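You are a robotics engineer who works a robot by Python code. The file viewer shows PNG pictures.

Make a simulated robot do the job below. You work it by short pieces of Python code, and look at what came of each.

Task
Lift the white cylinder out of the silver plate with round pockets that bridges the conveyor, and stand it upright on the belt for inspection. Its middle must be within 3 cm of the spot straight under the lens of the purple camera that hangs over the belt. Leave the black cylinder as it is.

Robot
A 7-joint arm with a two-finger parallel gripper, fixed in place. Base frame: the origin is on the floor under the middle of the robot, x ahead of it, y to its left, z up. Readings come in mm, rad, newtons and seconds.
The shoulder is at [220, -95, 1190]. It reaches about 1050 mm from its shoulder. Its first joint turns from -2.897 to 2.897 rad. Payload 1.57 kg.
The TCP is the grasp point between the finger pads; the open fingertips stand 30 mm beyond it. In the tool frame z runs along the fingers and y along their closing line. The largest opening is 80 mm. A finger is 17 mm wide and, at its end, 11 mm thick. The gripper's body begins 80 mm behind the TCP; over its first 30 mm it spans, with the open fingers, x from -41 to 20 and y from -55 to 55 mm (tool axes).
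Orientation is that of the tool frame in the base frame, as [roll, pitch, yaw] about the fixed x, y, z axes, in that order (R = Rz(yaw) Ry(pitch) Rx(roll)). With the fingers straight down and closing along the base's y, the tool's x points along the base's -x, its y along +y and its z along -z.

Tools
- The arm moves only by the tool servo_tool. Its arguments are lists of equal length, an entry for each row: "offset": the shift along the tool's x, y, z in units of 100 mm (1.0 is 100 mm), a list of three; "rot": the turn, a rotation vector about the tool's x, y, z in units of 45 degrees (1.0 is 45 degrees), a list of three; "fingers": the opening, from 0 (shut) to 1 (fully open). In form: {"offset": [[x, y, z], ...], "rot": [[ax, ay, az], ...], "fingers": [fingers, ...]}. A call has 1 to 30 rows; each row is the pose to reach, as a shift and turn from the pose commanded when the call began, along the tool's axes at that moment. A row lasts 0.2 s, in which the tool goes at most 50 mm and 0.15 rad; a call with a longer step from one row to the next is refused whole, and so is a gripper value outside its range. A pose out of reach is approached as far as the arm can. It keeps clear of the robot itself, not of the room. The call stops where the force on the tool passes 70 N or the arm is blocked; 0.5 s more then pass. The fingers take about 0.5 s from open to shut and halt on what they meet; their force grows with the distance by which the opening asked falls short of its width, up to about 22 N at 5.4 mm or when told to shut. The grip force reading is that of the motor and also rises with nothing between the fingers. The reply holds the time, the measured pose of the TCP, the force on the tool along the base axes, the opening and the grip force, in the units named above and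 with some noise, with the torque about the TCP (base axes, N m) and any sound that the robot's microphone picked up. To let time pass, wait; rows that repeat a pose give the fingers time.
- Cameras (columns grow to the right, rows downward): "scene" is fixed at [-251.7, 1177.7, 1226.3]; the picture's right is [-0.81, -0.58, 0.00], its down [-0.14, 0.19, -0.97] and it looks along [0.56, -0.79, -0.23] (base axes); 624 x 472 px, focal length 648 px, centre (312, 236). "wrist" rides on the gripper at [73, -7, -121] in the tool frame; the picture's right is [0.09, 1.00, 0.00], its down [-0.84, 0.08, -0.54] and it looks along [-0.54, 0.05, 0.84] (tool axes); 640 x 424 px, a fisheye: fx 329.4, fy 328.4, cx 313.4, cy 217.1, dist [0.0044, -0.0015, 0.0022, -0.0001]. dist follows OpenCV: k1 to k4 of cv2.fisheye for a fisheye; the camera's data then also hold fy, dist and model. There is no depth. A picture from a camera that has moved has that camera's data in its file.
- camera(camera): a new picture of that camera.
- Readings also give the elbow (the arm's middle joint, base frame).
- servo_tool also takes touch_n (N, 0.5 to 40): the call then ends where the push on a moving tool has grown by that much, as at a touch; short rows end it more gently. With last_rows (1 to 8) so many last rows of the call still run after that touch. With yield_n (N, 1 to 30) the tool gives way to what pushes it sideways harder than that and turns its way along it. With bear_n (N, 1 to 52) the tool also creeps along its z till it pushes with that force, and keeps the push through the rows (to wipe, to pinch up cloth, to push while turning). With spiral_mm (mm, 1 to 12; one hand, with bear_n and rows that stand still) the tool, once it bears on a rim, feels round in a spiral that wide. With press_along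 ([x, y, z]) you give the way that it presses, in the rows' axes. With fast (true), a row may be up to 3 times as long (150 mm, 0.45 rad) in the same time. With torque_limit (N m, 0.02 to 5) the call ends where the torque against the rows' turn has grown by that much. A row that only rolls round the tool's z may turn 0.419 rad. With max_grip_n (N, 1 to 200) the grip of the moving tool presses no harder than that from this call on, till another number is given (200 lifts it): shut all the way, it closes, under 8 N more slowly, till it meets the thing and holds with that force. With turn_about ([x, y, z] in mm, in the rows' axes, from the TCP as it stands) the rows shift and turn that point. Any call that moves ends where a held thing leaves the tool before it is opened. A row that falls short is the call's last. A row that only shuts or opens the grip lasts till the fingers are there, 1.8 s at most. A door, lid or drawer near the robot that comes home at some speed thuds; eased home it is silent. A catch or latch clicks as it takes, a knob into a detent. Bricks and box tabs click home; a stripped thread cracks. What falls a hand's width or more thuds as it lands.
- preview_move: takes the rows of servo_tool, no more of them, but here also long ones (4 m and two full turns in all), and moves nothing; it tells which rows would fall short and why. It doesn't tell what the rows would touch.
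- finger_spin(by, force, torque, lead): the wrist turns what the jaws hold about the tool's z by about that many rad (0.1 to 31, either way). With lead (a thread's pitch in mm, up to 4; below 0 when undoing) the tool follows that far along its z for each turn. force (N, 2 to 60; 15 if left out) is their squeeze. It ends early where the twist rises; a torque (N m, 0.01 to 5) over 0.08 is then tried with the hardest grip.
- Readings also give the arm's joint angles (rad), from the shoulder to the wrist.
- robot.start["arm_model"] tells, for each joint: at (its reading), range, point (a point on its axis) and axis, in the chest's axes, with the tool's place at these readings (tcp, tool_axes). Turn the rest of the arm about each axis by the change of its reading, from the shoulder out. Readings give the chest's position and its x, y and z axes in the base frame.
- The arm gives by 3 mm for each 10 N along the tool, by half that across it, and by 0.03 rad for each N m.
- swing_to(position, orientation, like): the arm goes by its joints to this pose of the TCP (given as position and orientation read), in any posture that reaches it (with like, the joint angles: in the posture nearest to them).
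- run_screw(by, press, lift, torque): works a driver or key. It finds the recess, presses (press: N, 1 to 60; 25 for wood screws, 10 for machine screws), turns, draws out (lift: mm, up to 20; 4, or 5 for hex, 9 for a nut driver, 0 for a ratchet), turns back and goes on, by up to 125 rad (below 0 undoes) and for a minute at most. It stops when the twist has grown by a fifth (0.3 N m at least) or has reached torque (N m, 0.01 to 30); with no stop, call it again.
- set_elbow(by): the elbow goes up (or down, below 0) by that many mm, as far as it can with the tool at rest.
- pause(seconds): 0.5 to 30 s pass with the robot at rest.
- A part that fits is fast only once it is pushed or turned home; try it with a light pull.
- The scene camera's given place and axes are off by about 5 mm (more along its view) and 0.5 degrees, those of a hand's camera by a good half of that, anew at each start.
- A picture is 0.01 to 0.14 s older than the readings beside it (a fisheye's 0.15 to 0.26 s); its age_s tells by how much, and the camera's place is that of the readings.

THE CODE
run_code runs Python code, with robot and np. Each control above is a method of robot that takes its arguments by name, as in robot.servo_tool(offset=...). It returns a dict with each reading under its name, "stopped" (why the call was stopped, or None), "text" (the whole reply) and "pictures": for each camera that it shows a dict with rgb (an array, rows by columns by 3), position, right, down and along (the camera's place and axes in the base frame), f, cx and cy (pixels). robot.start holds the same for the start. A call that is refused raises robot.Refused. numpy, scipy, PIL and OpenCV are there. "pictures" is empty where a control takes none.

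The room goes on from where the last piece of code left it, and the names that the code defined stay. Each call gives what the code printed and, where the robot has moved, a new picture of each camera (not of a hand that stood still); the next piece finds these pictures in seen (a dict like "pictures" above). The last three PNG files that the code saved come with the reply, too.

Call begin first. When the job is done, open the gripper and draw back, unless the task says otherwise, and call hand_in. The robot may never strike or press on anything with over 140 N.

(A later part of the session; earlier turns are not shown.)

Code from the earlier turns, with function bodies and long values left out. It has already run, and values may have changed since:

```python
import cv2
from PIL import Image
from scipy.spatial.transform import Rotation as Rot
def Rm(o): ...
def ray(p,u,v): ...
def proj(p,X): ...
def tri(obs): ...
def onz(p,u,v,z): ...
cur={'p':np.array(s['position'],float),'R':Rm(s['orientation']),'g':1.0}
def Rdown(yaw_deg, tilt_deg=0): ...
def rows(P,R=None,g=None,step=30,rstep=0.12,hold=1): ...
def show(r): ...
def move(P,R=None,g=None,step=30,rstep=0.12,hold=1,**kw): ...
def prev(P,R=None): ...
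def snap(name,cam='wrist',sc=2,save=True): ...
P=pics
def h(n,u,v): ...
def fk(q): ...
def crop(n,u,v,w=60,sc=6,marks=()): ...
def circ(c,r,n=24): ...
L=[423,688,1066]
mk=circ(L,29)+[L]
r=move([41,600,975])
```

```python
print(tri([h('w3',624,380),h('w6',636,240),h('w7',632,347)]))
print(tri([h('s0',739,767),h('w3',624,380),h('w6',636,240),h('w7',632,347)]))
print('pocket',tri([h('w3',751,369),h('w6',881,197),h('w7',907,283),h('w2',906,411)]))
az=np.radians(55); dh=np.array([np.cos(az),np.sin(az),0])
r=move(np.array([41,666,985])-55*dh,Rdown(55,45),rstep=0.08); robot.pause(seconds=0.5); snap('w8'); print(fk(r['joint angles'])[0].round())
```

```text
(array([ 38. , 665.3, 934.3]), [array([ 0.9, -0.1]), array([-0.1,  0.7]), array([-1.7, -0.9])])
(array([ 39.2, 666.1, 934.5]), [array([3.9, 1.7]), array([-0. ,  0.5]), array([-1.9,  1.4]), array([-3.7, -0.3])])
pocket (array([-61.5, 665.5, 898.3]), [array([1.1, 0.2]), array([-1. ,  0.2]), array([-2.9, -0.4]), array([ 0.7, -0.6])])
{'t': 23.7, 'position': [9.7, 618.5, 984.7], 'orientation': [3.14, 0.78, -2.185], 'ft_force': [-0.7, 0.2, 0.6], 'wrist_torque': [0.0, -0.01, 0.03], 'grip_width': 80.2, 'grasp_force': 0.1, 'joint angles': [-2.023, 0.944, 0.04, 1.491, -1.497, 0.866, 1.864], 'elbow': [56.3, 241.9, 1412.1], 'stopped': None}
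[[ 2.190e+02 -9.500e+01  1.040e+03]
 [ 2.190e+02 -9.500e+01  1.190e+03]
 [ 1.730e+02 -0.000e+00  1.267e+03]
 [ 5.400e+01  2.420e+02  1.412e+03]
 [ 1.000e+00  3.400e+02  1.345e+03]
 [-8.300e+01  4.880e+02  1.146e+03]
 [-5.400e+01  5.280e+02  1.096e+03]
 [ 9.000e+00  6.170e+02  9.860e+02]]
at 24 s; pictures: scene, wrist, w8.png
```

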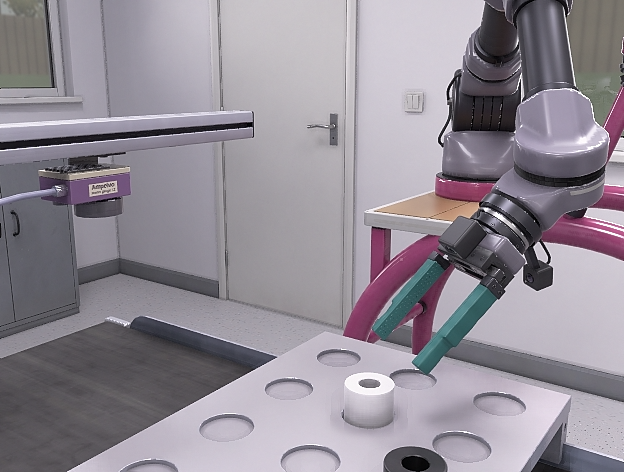

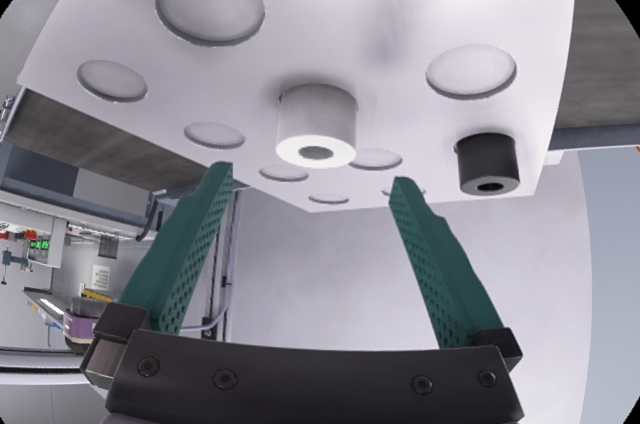

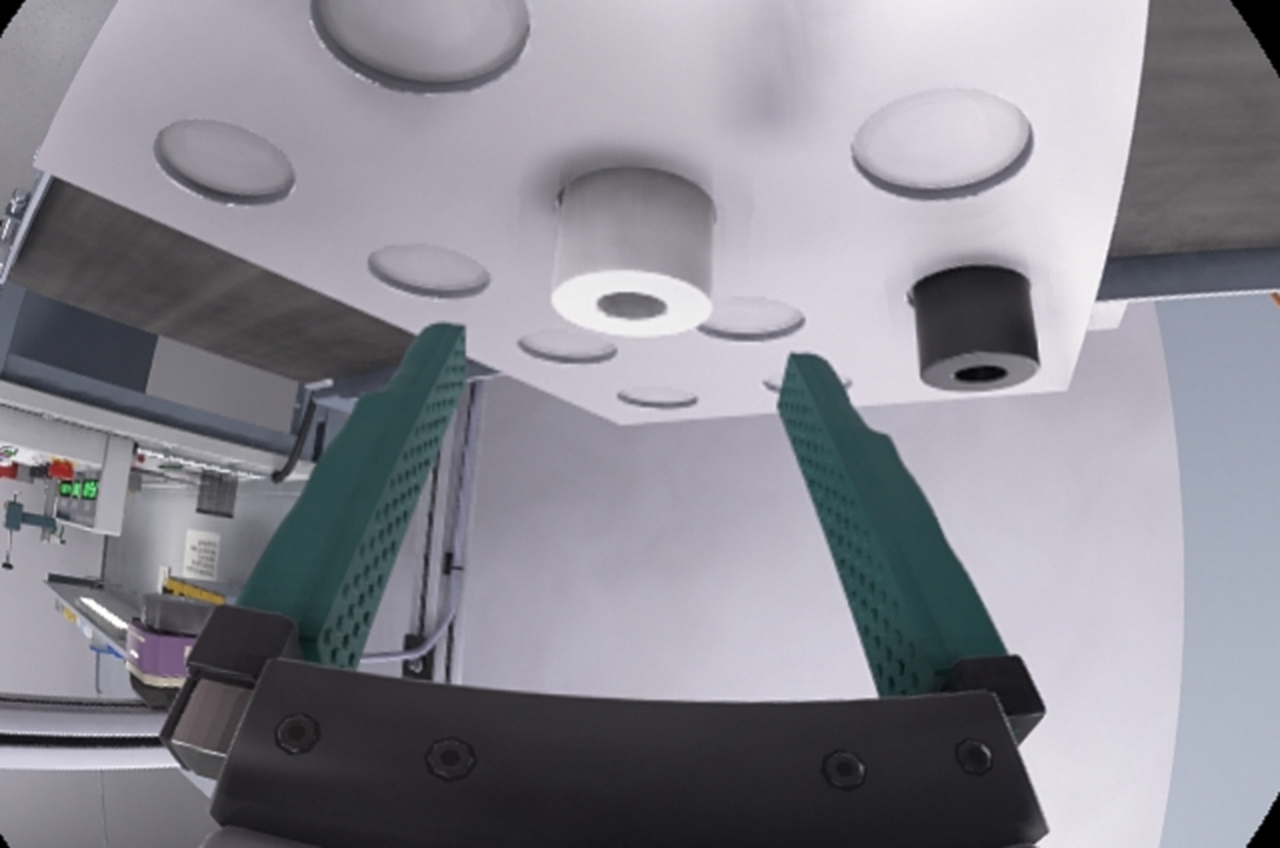

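```python
print(tri([h('w3',624,380),h('w6',636,240),h('w7',632,347),h('w8',631,305)]))
print(tri([h('w6',636,240),h('w7',632,347),h('w8',631,305)]))
Rt=Rm(r['orientation']); pt=np.array(r['position'])
for x in (8.5,-8.5):
    for y in (-40,40): print(x,y,(proj(P['w8'],pt+Rt@[x,y,30])+.5)*2-.5)
print(onz(P['w8'],551/2,297/2,934.5),onz(P['w8'],712/2,308/2,934.5))
# bundle adjust: wrist camera mount error + points
from scipy.optimize import least_squares
obs={'white':[h('w3',624,380),h('w6',636,240),h('w7',632,347),h('w8',631,305),h('s0',739,767)],
'black':[h('w3',736,498),h('w8',980,373),h('s0',830,925)],
'c1':[h('s0',651,663),h('w3',409,137),h('w2',646,202),h('w1',783,317),h('w8',35,161)],
'c2':[h('s0',1141,792),h('w3',864,178),h('w2',1007,262),h('w1',1064,355)],
'c3':[h('w3',439,580),h('w2',608,592),h('w1',706,636),h('w4',1033,204),h('w8',621,424),h('w6',400,355)],
'p00':[h('s0',677,715),h('w3',492,221),h('w2',717,285),h('w8',224,162)],
'p02':[h('s0',999,807),h('w3',775,246),h('w2',936,313),h('w1',1007,403),h('w7',1068,121)],
'p12':[h('w3',751,369),h('w6',881,197),h('w7',907,283),h('w2',906,411)],
'p10':[h('s0',578,777),h('w6',388,151),h('w7',353,236),h('w8',429,270)],
'p20':[h('s0',453,854),h('w3',493,457),h('w2',682,484),h('w1',785,546),h('w6',434,262),h('w8',568,346)],
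'p30':[h('w3',496,544),h('w2',668,559),h('w1',765,607),h('w4',1090,125),h('w8',657,397)],
'p31':[h('w3',603,553),h('w2',761,563),h('w6',612,341),h('w7',609,403)],
'lens':[h('s0',197,426),h('w4',509,449)]}
keys=list(obs)
def corr(p,e):
    B=np.array([p['right'],p['down'],p['along']]).T; B2=B@Rot.from_rotvec(e[3:]).as_matrix()
    q=dict(p); q.update(position=p['position']+B@e[:3],right=B2[:,0],down=B2[:,1],along=B2[:,2]); return q
def res(x):
    out=list(x[:3]/3)+list(x[3:6]/.005)+list(x[6:9]/5)+list(x[9:12]/.009)
    for i,k in enumerate(keys):
        X=x[12+3*i:15+3*i]
        for p,u,v in obs[k]:
            out+=list((proj(corr(p,x[:6] if p.get('model') else x[6:12]),X)-[u,v])/0.8)
    for (xx,yy),(u,v) in {(8.5,-40):(465,326),(-8.5,-40):(466,378),(8.5,40):(790,355),(-8.5,40):(778,402)}.items():
        out+=list((proj(corr(P['w8'],x[:6]),pt+Rt@[xx,yy,30])-np.array(h('w8',u,v)[1:]))/2.5)
    return np.array(out)
x0=np.r_[np.zeros(12),np.concatenate([tri(obs[k])[0] for k in keys])]
sol=least_squares(res,x0,loss='soft_l1',x_scale=np.r_[[1]*3,[.002]*3,[1]*3,[.002]*3,np.ones(len(x0)-12)])
print(sol.x[:12].round(4),np.sqrt(np.mean(sol.fun**2)))
for i,k in enumerate(keys): print(k,sol.x[12+3*i:15+3*i].round(1))
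EW,ES=sol.x[:6],sol.x[6:12]
```

```text
(array([ 38.3, 664.2, 934.9]), [array([ 0.7, -0.6]), array([-0.4,  0.7]), array([-2.1, -0.6]), array([1.3, 0.4])])
(array([ 37.5, 661.4, 936. ]), [array([0.8, 0.2]), array([-0.8, -0.4]), array([-0.1,  0.2])])
8.5 -40 [468.76510511 313.65716253]
8.5 40 [784.17292459 340.87529878]
-8.5 -40 [469.96250356 373.26107836]
-8.5 40 [771.16422768 398.12102261]
[ 59.3 648.9 934.5] [ 16.5 676.1 934.5]
[-1.2705e+00 -2.5753e+00  1.5339e+00  2.4000e-03  7.6000e-03  7.0000e-04
  6.5582e+00  7.2850e-01 -6.1408e+00 -1.0000e-03  1.3000e-03  2.1000e-03] 0.6088573182648175
white [ 37.4 661.9 932.7]
black [-62.6 761.  932.9]
c1 [200.4 501.2 896.5]
c2 [-118.   501.4  896.6]
c3 [199.2 916.7 898.7]
p00 [138.6 562.2 897.1]
p02 [-61.6 561.6 896.7]
p12 [-61.9 661.9 897.1]
p10 [138.1 662.1 897.2]
p20 [138.7 762.4 897.1]
p30 [138.4 861.8 897.5]
p31 [ 38.5 862.7 897.1]
lens [ 417.5  686.2 1065.4]
at 24 s; pictures: none, as the robot has not moved
```

```python
Rg=Rdown(55,45); zt=Rg[:,2]
G=np.array([38,662,920.5])-13*zt; print(G)
move(G-35*zt,Rg,step=12,hold=2)
r=move(G,Rg,step=5,hold=3,touch_n=6)
r=robot.pause(seconds=0.7); show(r); snap('w9'); snap('s9','scene')
```

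```text
[ 32.72746276 654.47003645 929.69238816]
{'t': 25.2, 'position': [17.5, 631.6, 956.1], 'orientation': [3.139, 0.782, -2.182], 'ft_force': [0.2, -0.5, -0.2], 'wrist_torque': [0.0, 0.01, 0.01], 'grip_width': 80.2, 'grasp_force': 0.0, 'joint angles': [-2.011, 1.007, 0.028, 1.447, -1.517, 0.836, 1.894], 'elbow': [54.5, 257.7, 1389.5], 'stopped': None}
{'t': 27.4, 'position': [32.3, 653.3, 930.9], 'orientation': [3.139, 0.782, -2.182], 'ft_force': [-0.8, 0.3, 0.4], 'wrist_torque': [0.01, 0.03, 0.01], 'grip_width': 80.2, 'grasp_force': 0.0, 'joint angles': [-1.981, 1.073, 0.021, 1.379, -1.522, 0.806, 1.888], 'elbow': [57.9, 272.5, 1358.8], 'stopped': None}
{'t': 28.1, 'position': [32.3, 653.3, 931.0], 'orientation': [3.139, 0.782, -2.182], 'ft_force': [0.2, -0.3, 0.0], 'wrist_torque': [-0.02, 0.0, 0.0], 'grip_width': 80.2, 'grasp_force': 0.1, 'joint angles': [-1.981, 1.073, 0.021, 1.379, -1.522, 0.806, 1.888], 'elbow': [57.9, 272.5, 1358.8], 'stopped': None}
at 28 s; pictures: scene, wrist, w9.png, s9.png
```

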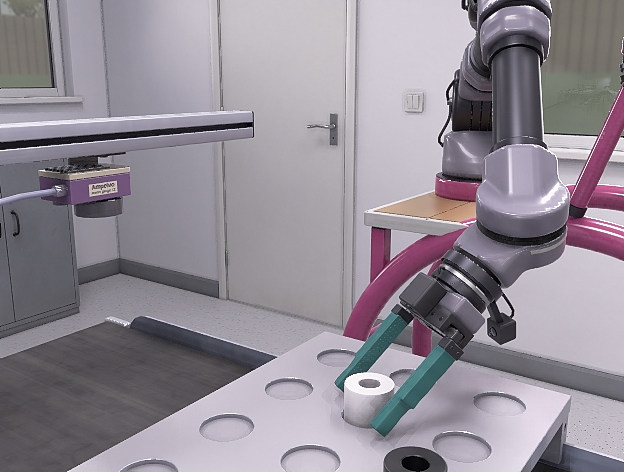

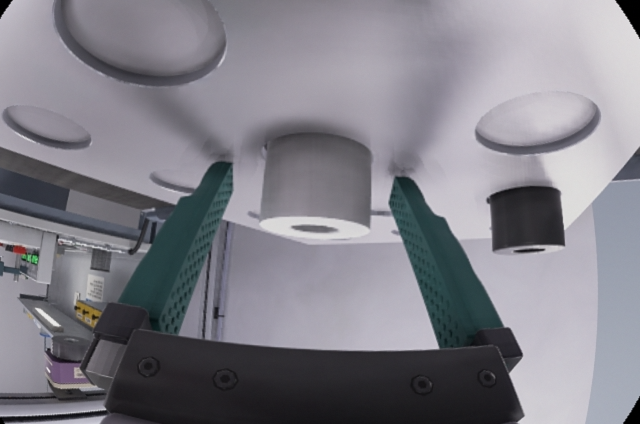

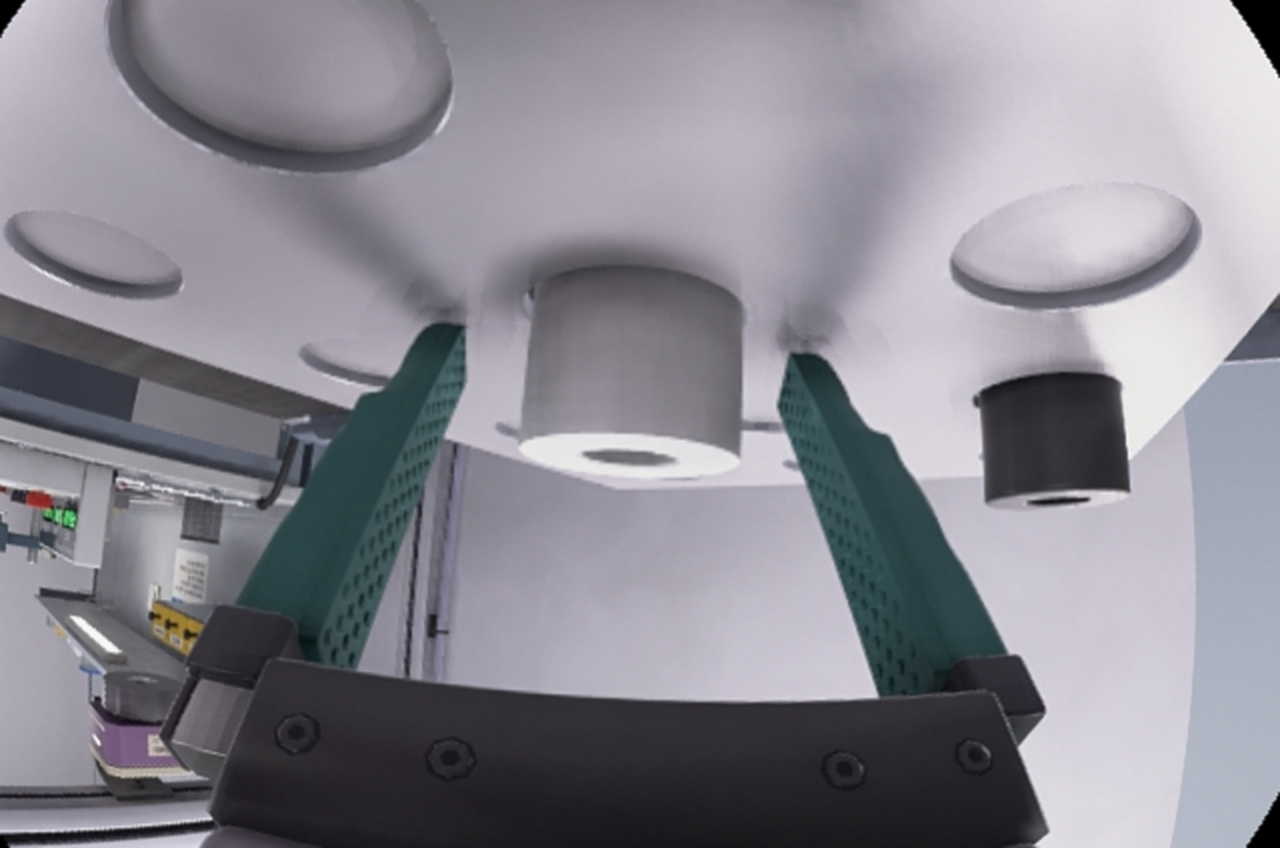

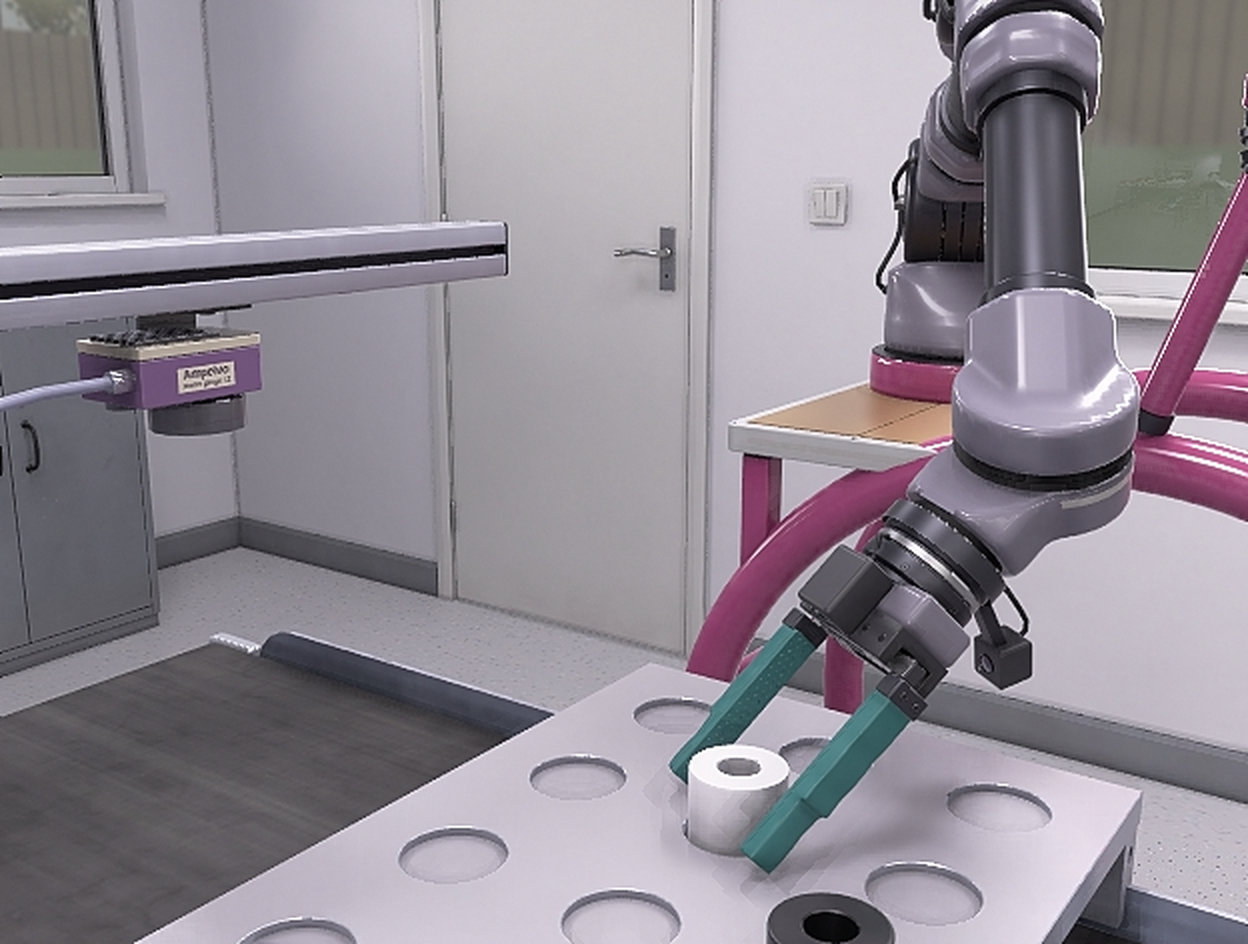

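```python
X=onz(corr(P['w9'],EW),*h('w9',630,457)[1:],932.7); print(X, Rm(r['orientation']).T@(X-r['position']))
G=G+1.2*Rg[:,1]
move(G,hold=1)
move(G,g=0.7,hold=1)
r=robot.servo_tool(offset=[[0,0,0]]*3,rot=[[0,0,0]]*3,fingers=[0,0,0],max_grip_n=22); cur['g']=0.0; show(r)
r=robot.pause(seconds=0.7); show(r); rgrasp=r; snap('w10',save=False)
```

```text
[ 43.  671.3 932.7] [-16.0135128    1.53148668  13.51302913]
{'t': 28.8, 'position': [31.5, 653.5, 930.1], 'orientation': [3.139, 0.782, -2.182], 'ft_force': [0.8, 0.2, -0.5], 'wrist_torque': [0.02, -0.04, 0.02], 'grip_width': 80.2, 'grasp_force': 0.1, 'joint angles': [-1.983, 1.075, 0.023, 1.375, -1.52, 0.81, 1.885], 'elbow': [58.8, 274.0, 1361.1], 'stopped': None}
{'t': 29.8, 'position': [31.2, 653.6, 929.9], 'orientation': [-3.14, 0.785, -2.181], 'ft_force': [0.7, 0.4, 0.4], 'wrist_torque': [0.01, 0.0, 0.01], 'grip_width': 55.8, 'grasp_force': 0.1, 'joint angles': [-1.984, 1.077, 0.019, 1.374, -1.522, 0.813, 1.887], 'elbow': [56.1, 271.2, 1358.0], 'stopped': None}
{'t': 31.0, 'position': [31.2, 653.9, 929.9], 'orientation': [-3.14, 0.785, -2.181], 'ft_force': [0.1, 0.0, 0.4], 'wrist_torque': [0.03, -0.01, 0.03], 'grip_width': 49.2, 'grasp_force': 21.7, 'joint angles': [-1.984, 1.077, 0.021, 1.372, -1.52, 0.813, 1.881], 'elbow': [58.7, 271.5, 1358.7], 'stopped': None}
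{'t': 31.7, 'position': [31.2, 653.9, 929.9], 'orientation': [-3.14, 0.785, -2.181], 'ft_force': [-0.5, 0.1, 0.4], 'wrist_torque': [0.02, -0.01, 0.04], 'grip_width': 49.2, 'grasp_force': 22.2, 'joint angles': [-1.984, 1.077, 0.021, 1.372, -1.52, 0.813, 1.881], 'elbow': [58.7, 271.5, 1358.7], 'stopped': None}
at 32 s; pictures: scene, wrist
```

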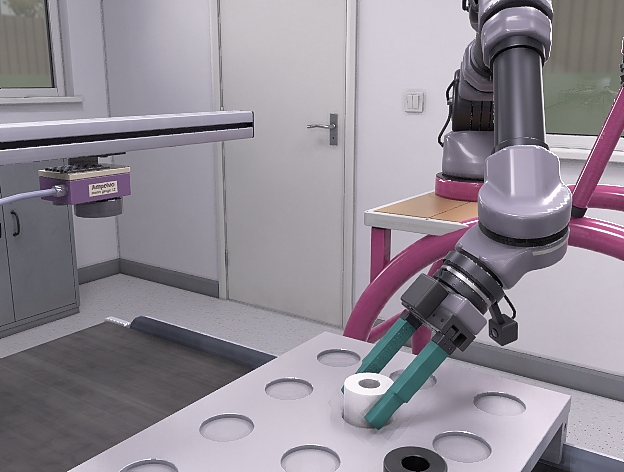

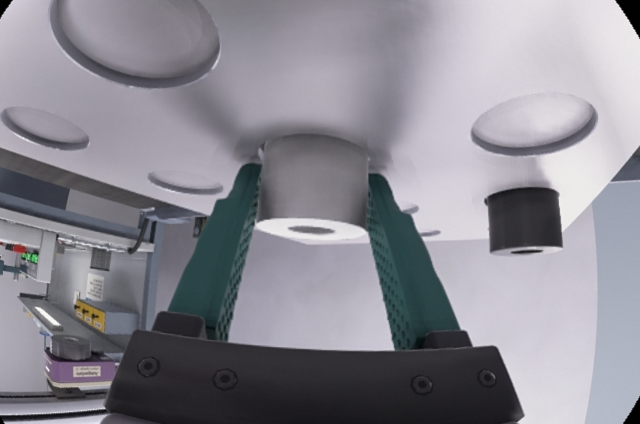

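```python
move(G+[0,0,15],step=3,hold=1)
r=move(G+[0,0,70],step=12,hold=1)
r=robot.pause(seconds=1); show(r); snap('w11'); snap('s11','scene')
```

```text
{'t': 33.0, 'position': [31.6, 653.3, 944.4], 'orientation': [-3.14, 0.785, -2.181], 'ft_force': [-0.2, -0.5, -0.5], 'wrist_torque': [-0.02, 0.03, 0.0], 'grip_width': 49.2, 'grasp_force': 22.0, 'joint angles': [-1.981, 1.049, 0.028, 1.382, -1.506, 0.822, 1.855], 'elbow': [62.2, 267.9, 1370.4], 'stopped': None}
{'t': 34.5, 'position': [30.8, 653.2, 999.3], 'orientation': [-3.138, 0.782, -2.179], 'ft_force': [-0.2, -0.3, -1.1], 'wrist_torque': [0.0, 0.02, 0.0], 'grip_width': 49.2, 'grasp_force': 22.4, 'joint angles': [-1.967, 0.96, 0.047, 1.403, -1.457, 0.86, 1.749], 'elbow': [69.8, 252.5, 1406.3], 'stopped': None}
{'t': 35.5, 'position': [30.8, 653.2, 999.2], 'orientation': [-3.141, 0.783, -2.181], 'ft_force': [1.0, -0.3, -0.9], 'wrist_torque': [0.01, 0.03, 0.0], 'grip_width': 49.2, 'grasp_force': 22.2, 'joint angles': [-1.967, 0.962, 0.047, 1.403, -1.457, 0.86, 1.751], 'elbow': [69.8, 252.5, 1406.3], 'stopped': None}
at 36 s; pictures: scene, wrist, w11.png, s11.png
```

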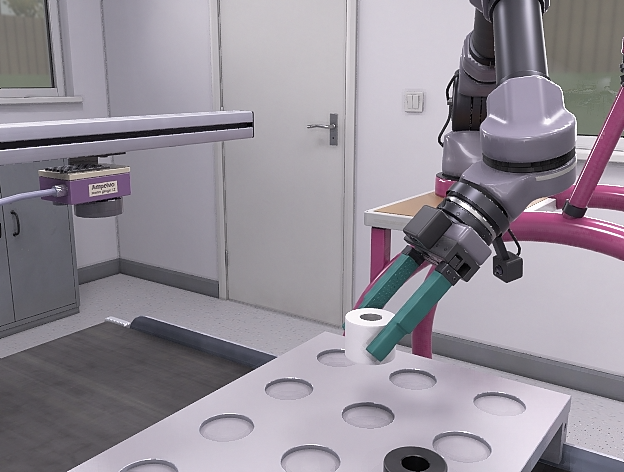

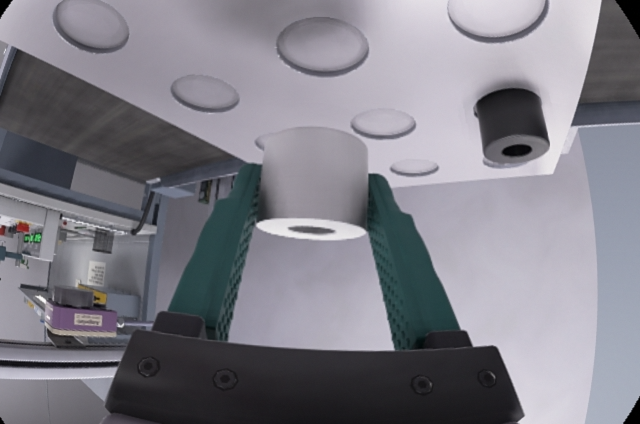

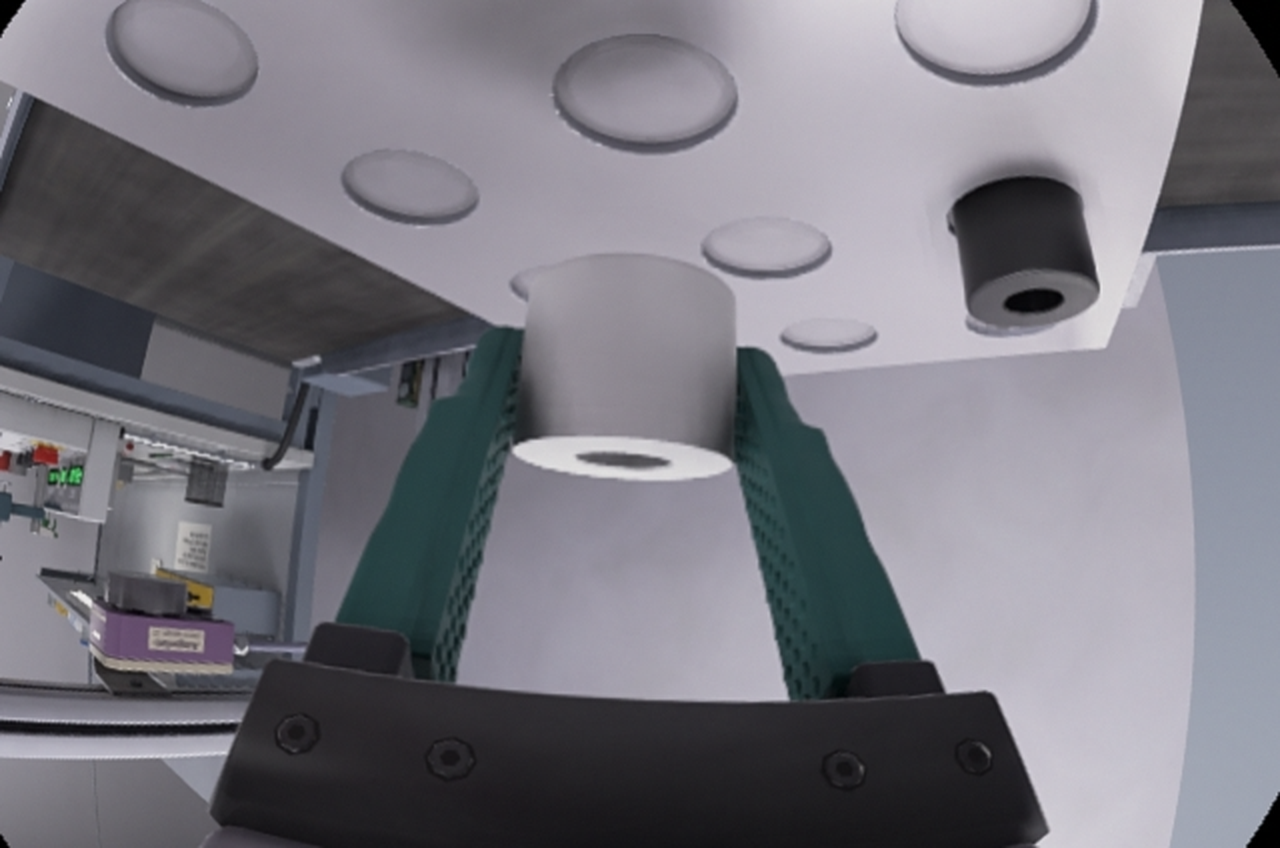

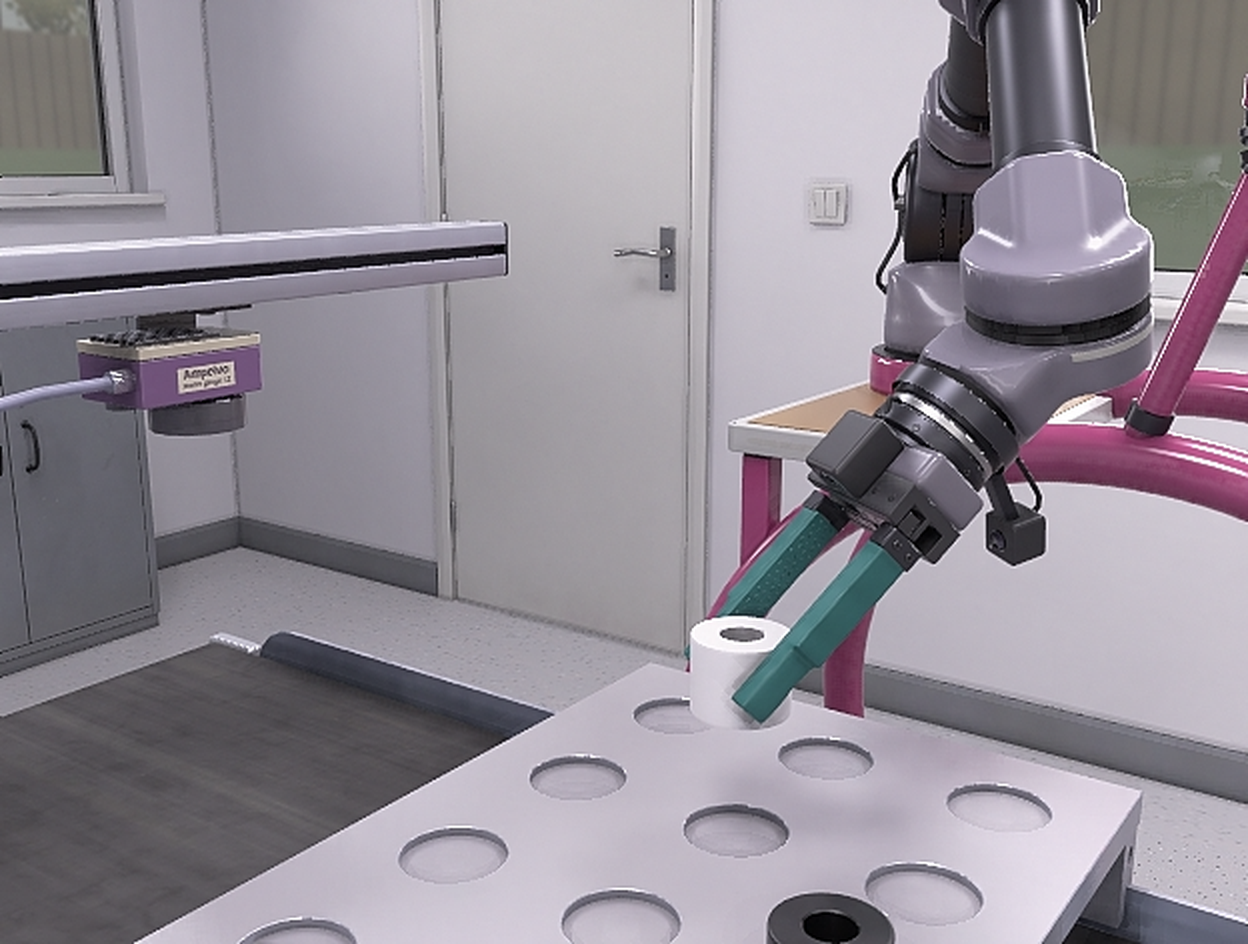

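```python
Rp=Rdown(30,45)
off=Rm(rgrasp['orientation']).T@(np.array([37.5,662,929.9])-rgrasp['position']); print(off)
move([170,660,990],Rp,step=20,rstep=0.06)
r=move([300,672,950],Rp,step=20); robot.pause(seconds=0.5); print(fk(r['joint angles'])[0].round()); snap('s12','scene'); snap('w12',save=False)
prev([410,681,852],Rp)
```

```text
[-7.2495416  -0.50993131  7.24459223]
{'t': 37.7, 'position': [170.9, 660.0, 992.8], 'orientation': [-3.138, 0.789, -2.613], 'ft_force': [-0.4, 1.5, -1.2], 'wrist_torque': [0.03, 0.0, -0.03], 'grip_width': 49.2, 'grasp_force': 22.0, 'joint angles': [-1.854, 1.014, -0.019, 1.309, -1.319, 1.058, 1.745], 'elbow': [110.6, 280.1, 1386.6], 'stopped': None}
{'t': 39.6, 'position': [302.1, 671.5, 949.1], 'orientation': [-3.138, 0.788, -2.614], 'ft_force': [-0.3, -0.3, -0.5], 'wrist_torque': [0.01, 0.0, 0.02], 'grip_width': 49.2, 'grasp_force': 22.0, 'joint angles': [-1.679, 1.058, -0.044, 1.349, -1.389, 0.855, 1.822], 'elbow': [181.0, 301.7, 1367.1], 'stopped': None}
[[ 219.  -95. 1040.]
 [ 219.  -95. 1190.]
 [ 207.   18. 1254.]
 [ 178.  301. 1368.]
 [ 171.  414. 1304.]
 [ 163.  590. 1110.]
 [ 206.  614. 1061.]
 [ 301.  670.  951.]]
every row is in reach
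at 40 s; pictures: scene, wrist, s12.png
```

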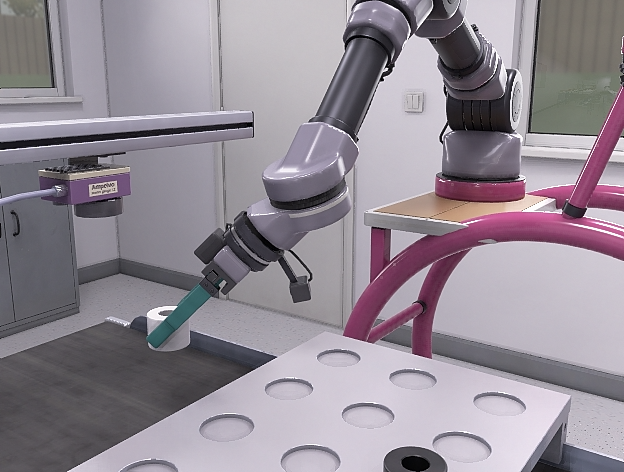

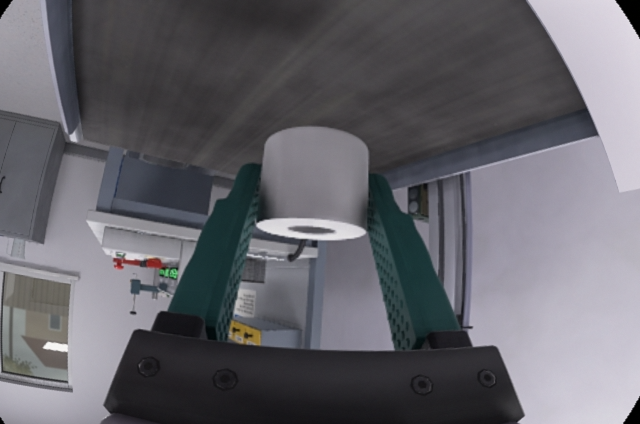

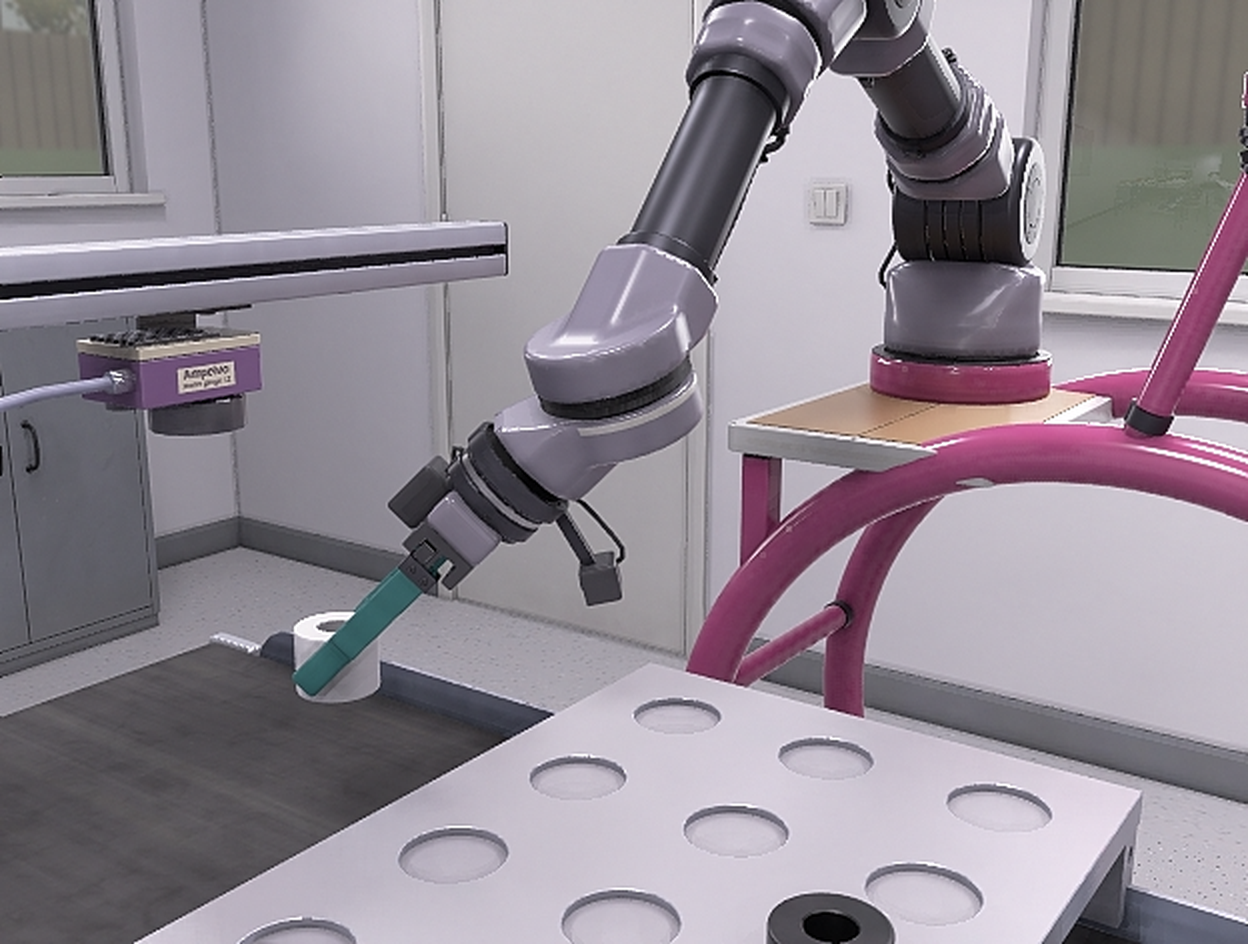

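```python
def c2(n,u,v):
    p,u,v=h(n,u,v); return (corr(p,EW if p.get('model') else ES),u,v)
print(tri([c2('s0',197,426),c2('w4',509,449),c2('w11',147,582),c2('w9',142,683)]))
L=np.array([418,686,1065.])
T=L-Rp@off; T[2]=885; print(T)
move([370,677,920],step=12)
r=move(T,step=8,hold=2,touch_n=8); r=robot.pause(seconds=1); show(r); print(fk(r['joint angles'])[0].round()); snap('s13','scene'); snap('w13')
```

```text
(array([ 415.3,  685.9, 1068.3]), [array([ 1.1, -2.3]), array([0.4, 2. ]), array([-0.1, -2.5]), array([ 0.7, -1.1])])
[408.8692263  681.31716331 885.        ]
{'t': 42.0, 'position': [369.6, 675.0, 921.1], 'orientation': [-3.14, 0.788, -2.614], 'ft_force': [0.5, -0.4, -1.3], 'wrist_torque': [-0.02, 0.05, -0.03], 'grip_width': 49.2, 'grasp_force': 22.7, 'joint angles': [-1.595, 1.112, -0.07, 1.321, -1.412, 0.754, 1.848], 'elbow': [212.1, 312.2, 1345.2], 'stopped': None}
{'t': 45.5, 'position': [409.1, 681.1, 886.7], 'orientation': [-3.138, 0.788, -2.614], 'ft_force': [-0.1, 0.2, -1.0], 'wrist_torque': [0.0, -0.01, 0.0], 'grip_width': 49.2, 'grasp_force': 22.1, 'joint angles': [-1.546, 1.187, -0.086, 1.26, -1.426, 0.696, 1.868], 'elbow': [232.4, 321.0, 1315.7], 'stopped': None}
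{'t': 46.5, 'position': [409.1, 681.0, 886.5], 'orientation': [-3.138, 0.788, -2.614], 'ft_force': [0.3, -0.9, -1.2], 'wrist_torque': [0.04, 0.04, 0.02], 'grip_width': 49.2, 'grasp_force': 22.2, 'joint angles': [-1.546, 1.187, -0.086, 1.26, -1.426, 0.696, 1.868], 'elbow': [232.4, 321.0, 1315.7], 'stopped': None}
[[ 219.  -95. 1040.]
 [ 219.  -95. 1190.]
 [ 222.   26. 1239.]
 [ 233.  323. 1316.]
 [ 245.  432. 1247.]
 [ 271.  599. 1047.]
 [ 314.  624.  997.]
 [ 409.  679.  888.]]
at 46 s; pictures: scene, wrist, s13.png, w13.png
```

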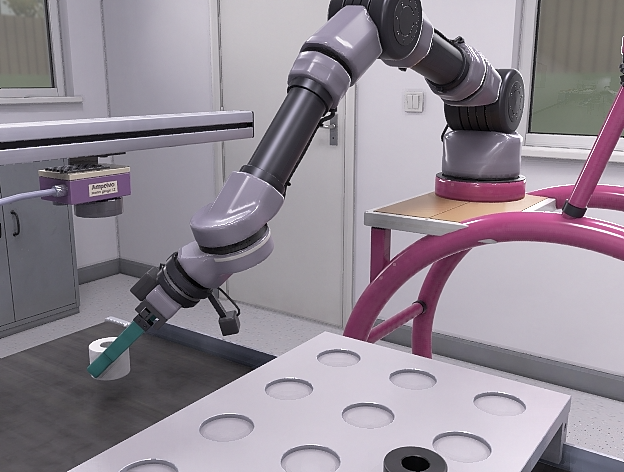

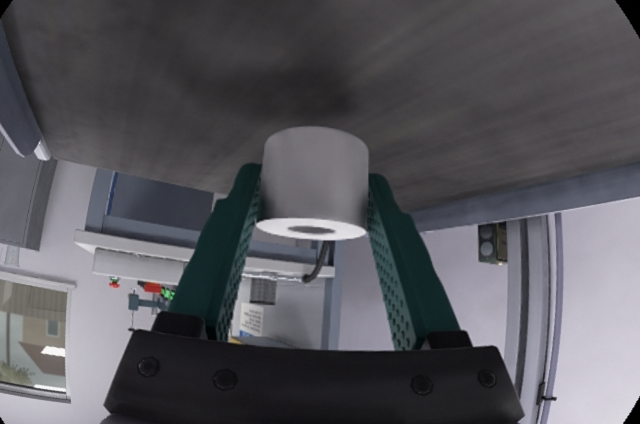

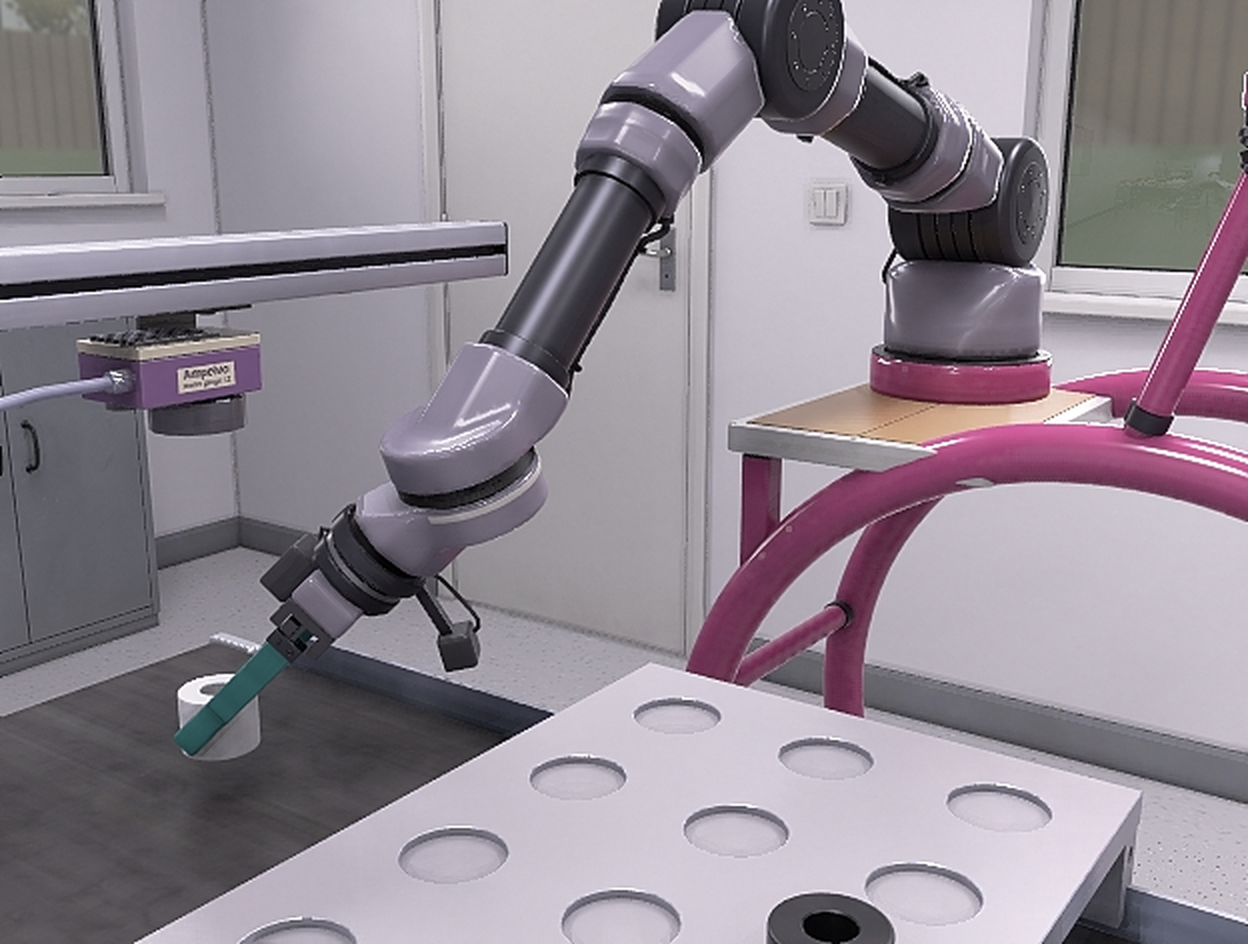

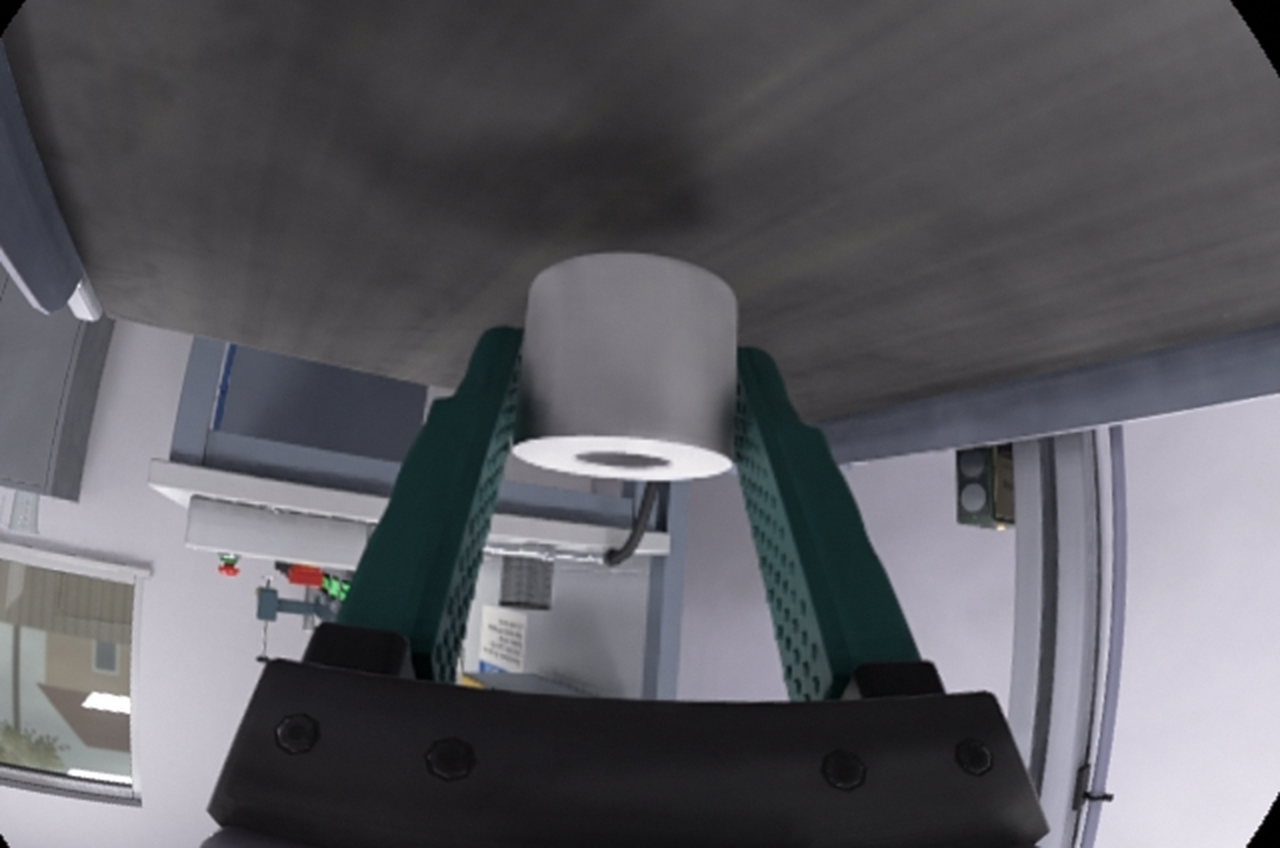

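```python
T2=T.copy(); T2[0]-=1; T2[2]=840
r=move(T2,step=1.7,hold=0,touch_n=3); r=robot.pause(seconds=1); show(r); snap('s14','scene'); snap('w14')
```

```text
{'t': 51.0, 'position': [406.2, 680.4, 855.5], 'orientation': [-3.138, 0.788, -2.614], 'ft_force': [0.8, 0.0, -1.2], 'wrist_torque': [-0.02, -0.02, 0.02], 'grip_width': 49.2, 'grasp_force': 22.0, 'joint angles': [-1.557, 1.244, -0.098, 1.229, -1.438, 0.682, 1.909], 'elbow': [229.0, 330.3, 1290.3], 'stopped': "stopped in row 20: the force on the tool changed by as much as was asked; the commanded pose now lies on the row's line, as far along as the tool got"}
!! t: 51.0
position: [406.2, 680.4, 855.5]
orientation: [-3.138, 0.788, -2.614]
ft_force: [0.8, 0.0, -1.2]
wrist_torque: [-0.02, -0.02, 0.02]
grip_width: 49.2
grasp_force: 22.0
joint angles: [-1.557, 1.244, -0.098, 1.229, -1.438, 0.682, 1.909]
elbow: [229.0, 330.3, 1290.3]
joints allow a turn about the tool's z of: [1.047, -4.887]
chest position: [221.2, 0.9, 1189.5]
chest axes: [[1.0, 0.0, -0.0007], [0.0, 1.0, -0.0012], [0.0007, 0.0012, 1.0]]
stopped in row 20: the force on the tool changed by as much as was asked; the commanded pose now lies on the row's line, as far along as the tool got
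{'t': 52.0, 'position': [406.2, 680.5, 855.7], 'orientation': [-3.138, 0.788, -2.614], 'ft_force': [1.0, -0.2, -1.3], 'wrist_torque': [0.02, 0.01, 0.0], 'grip_width': 49.2, 'grasp_force': 22.4, 'joint angles': [-1.557, 1.244, -0.098, 1.229, -1.438, 0.682, 1.909], 'elbow': [229.0, 330.3, 1290.3], 'stopped': None}
at 52 s; pictures: scene, wrist, s14.png, w14.png
```

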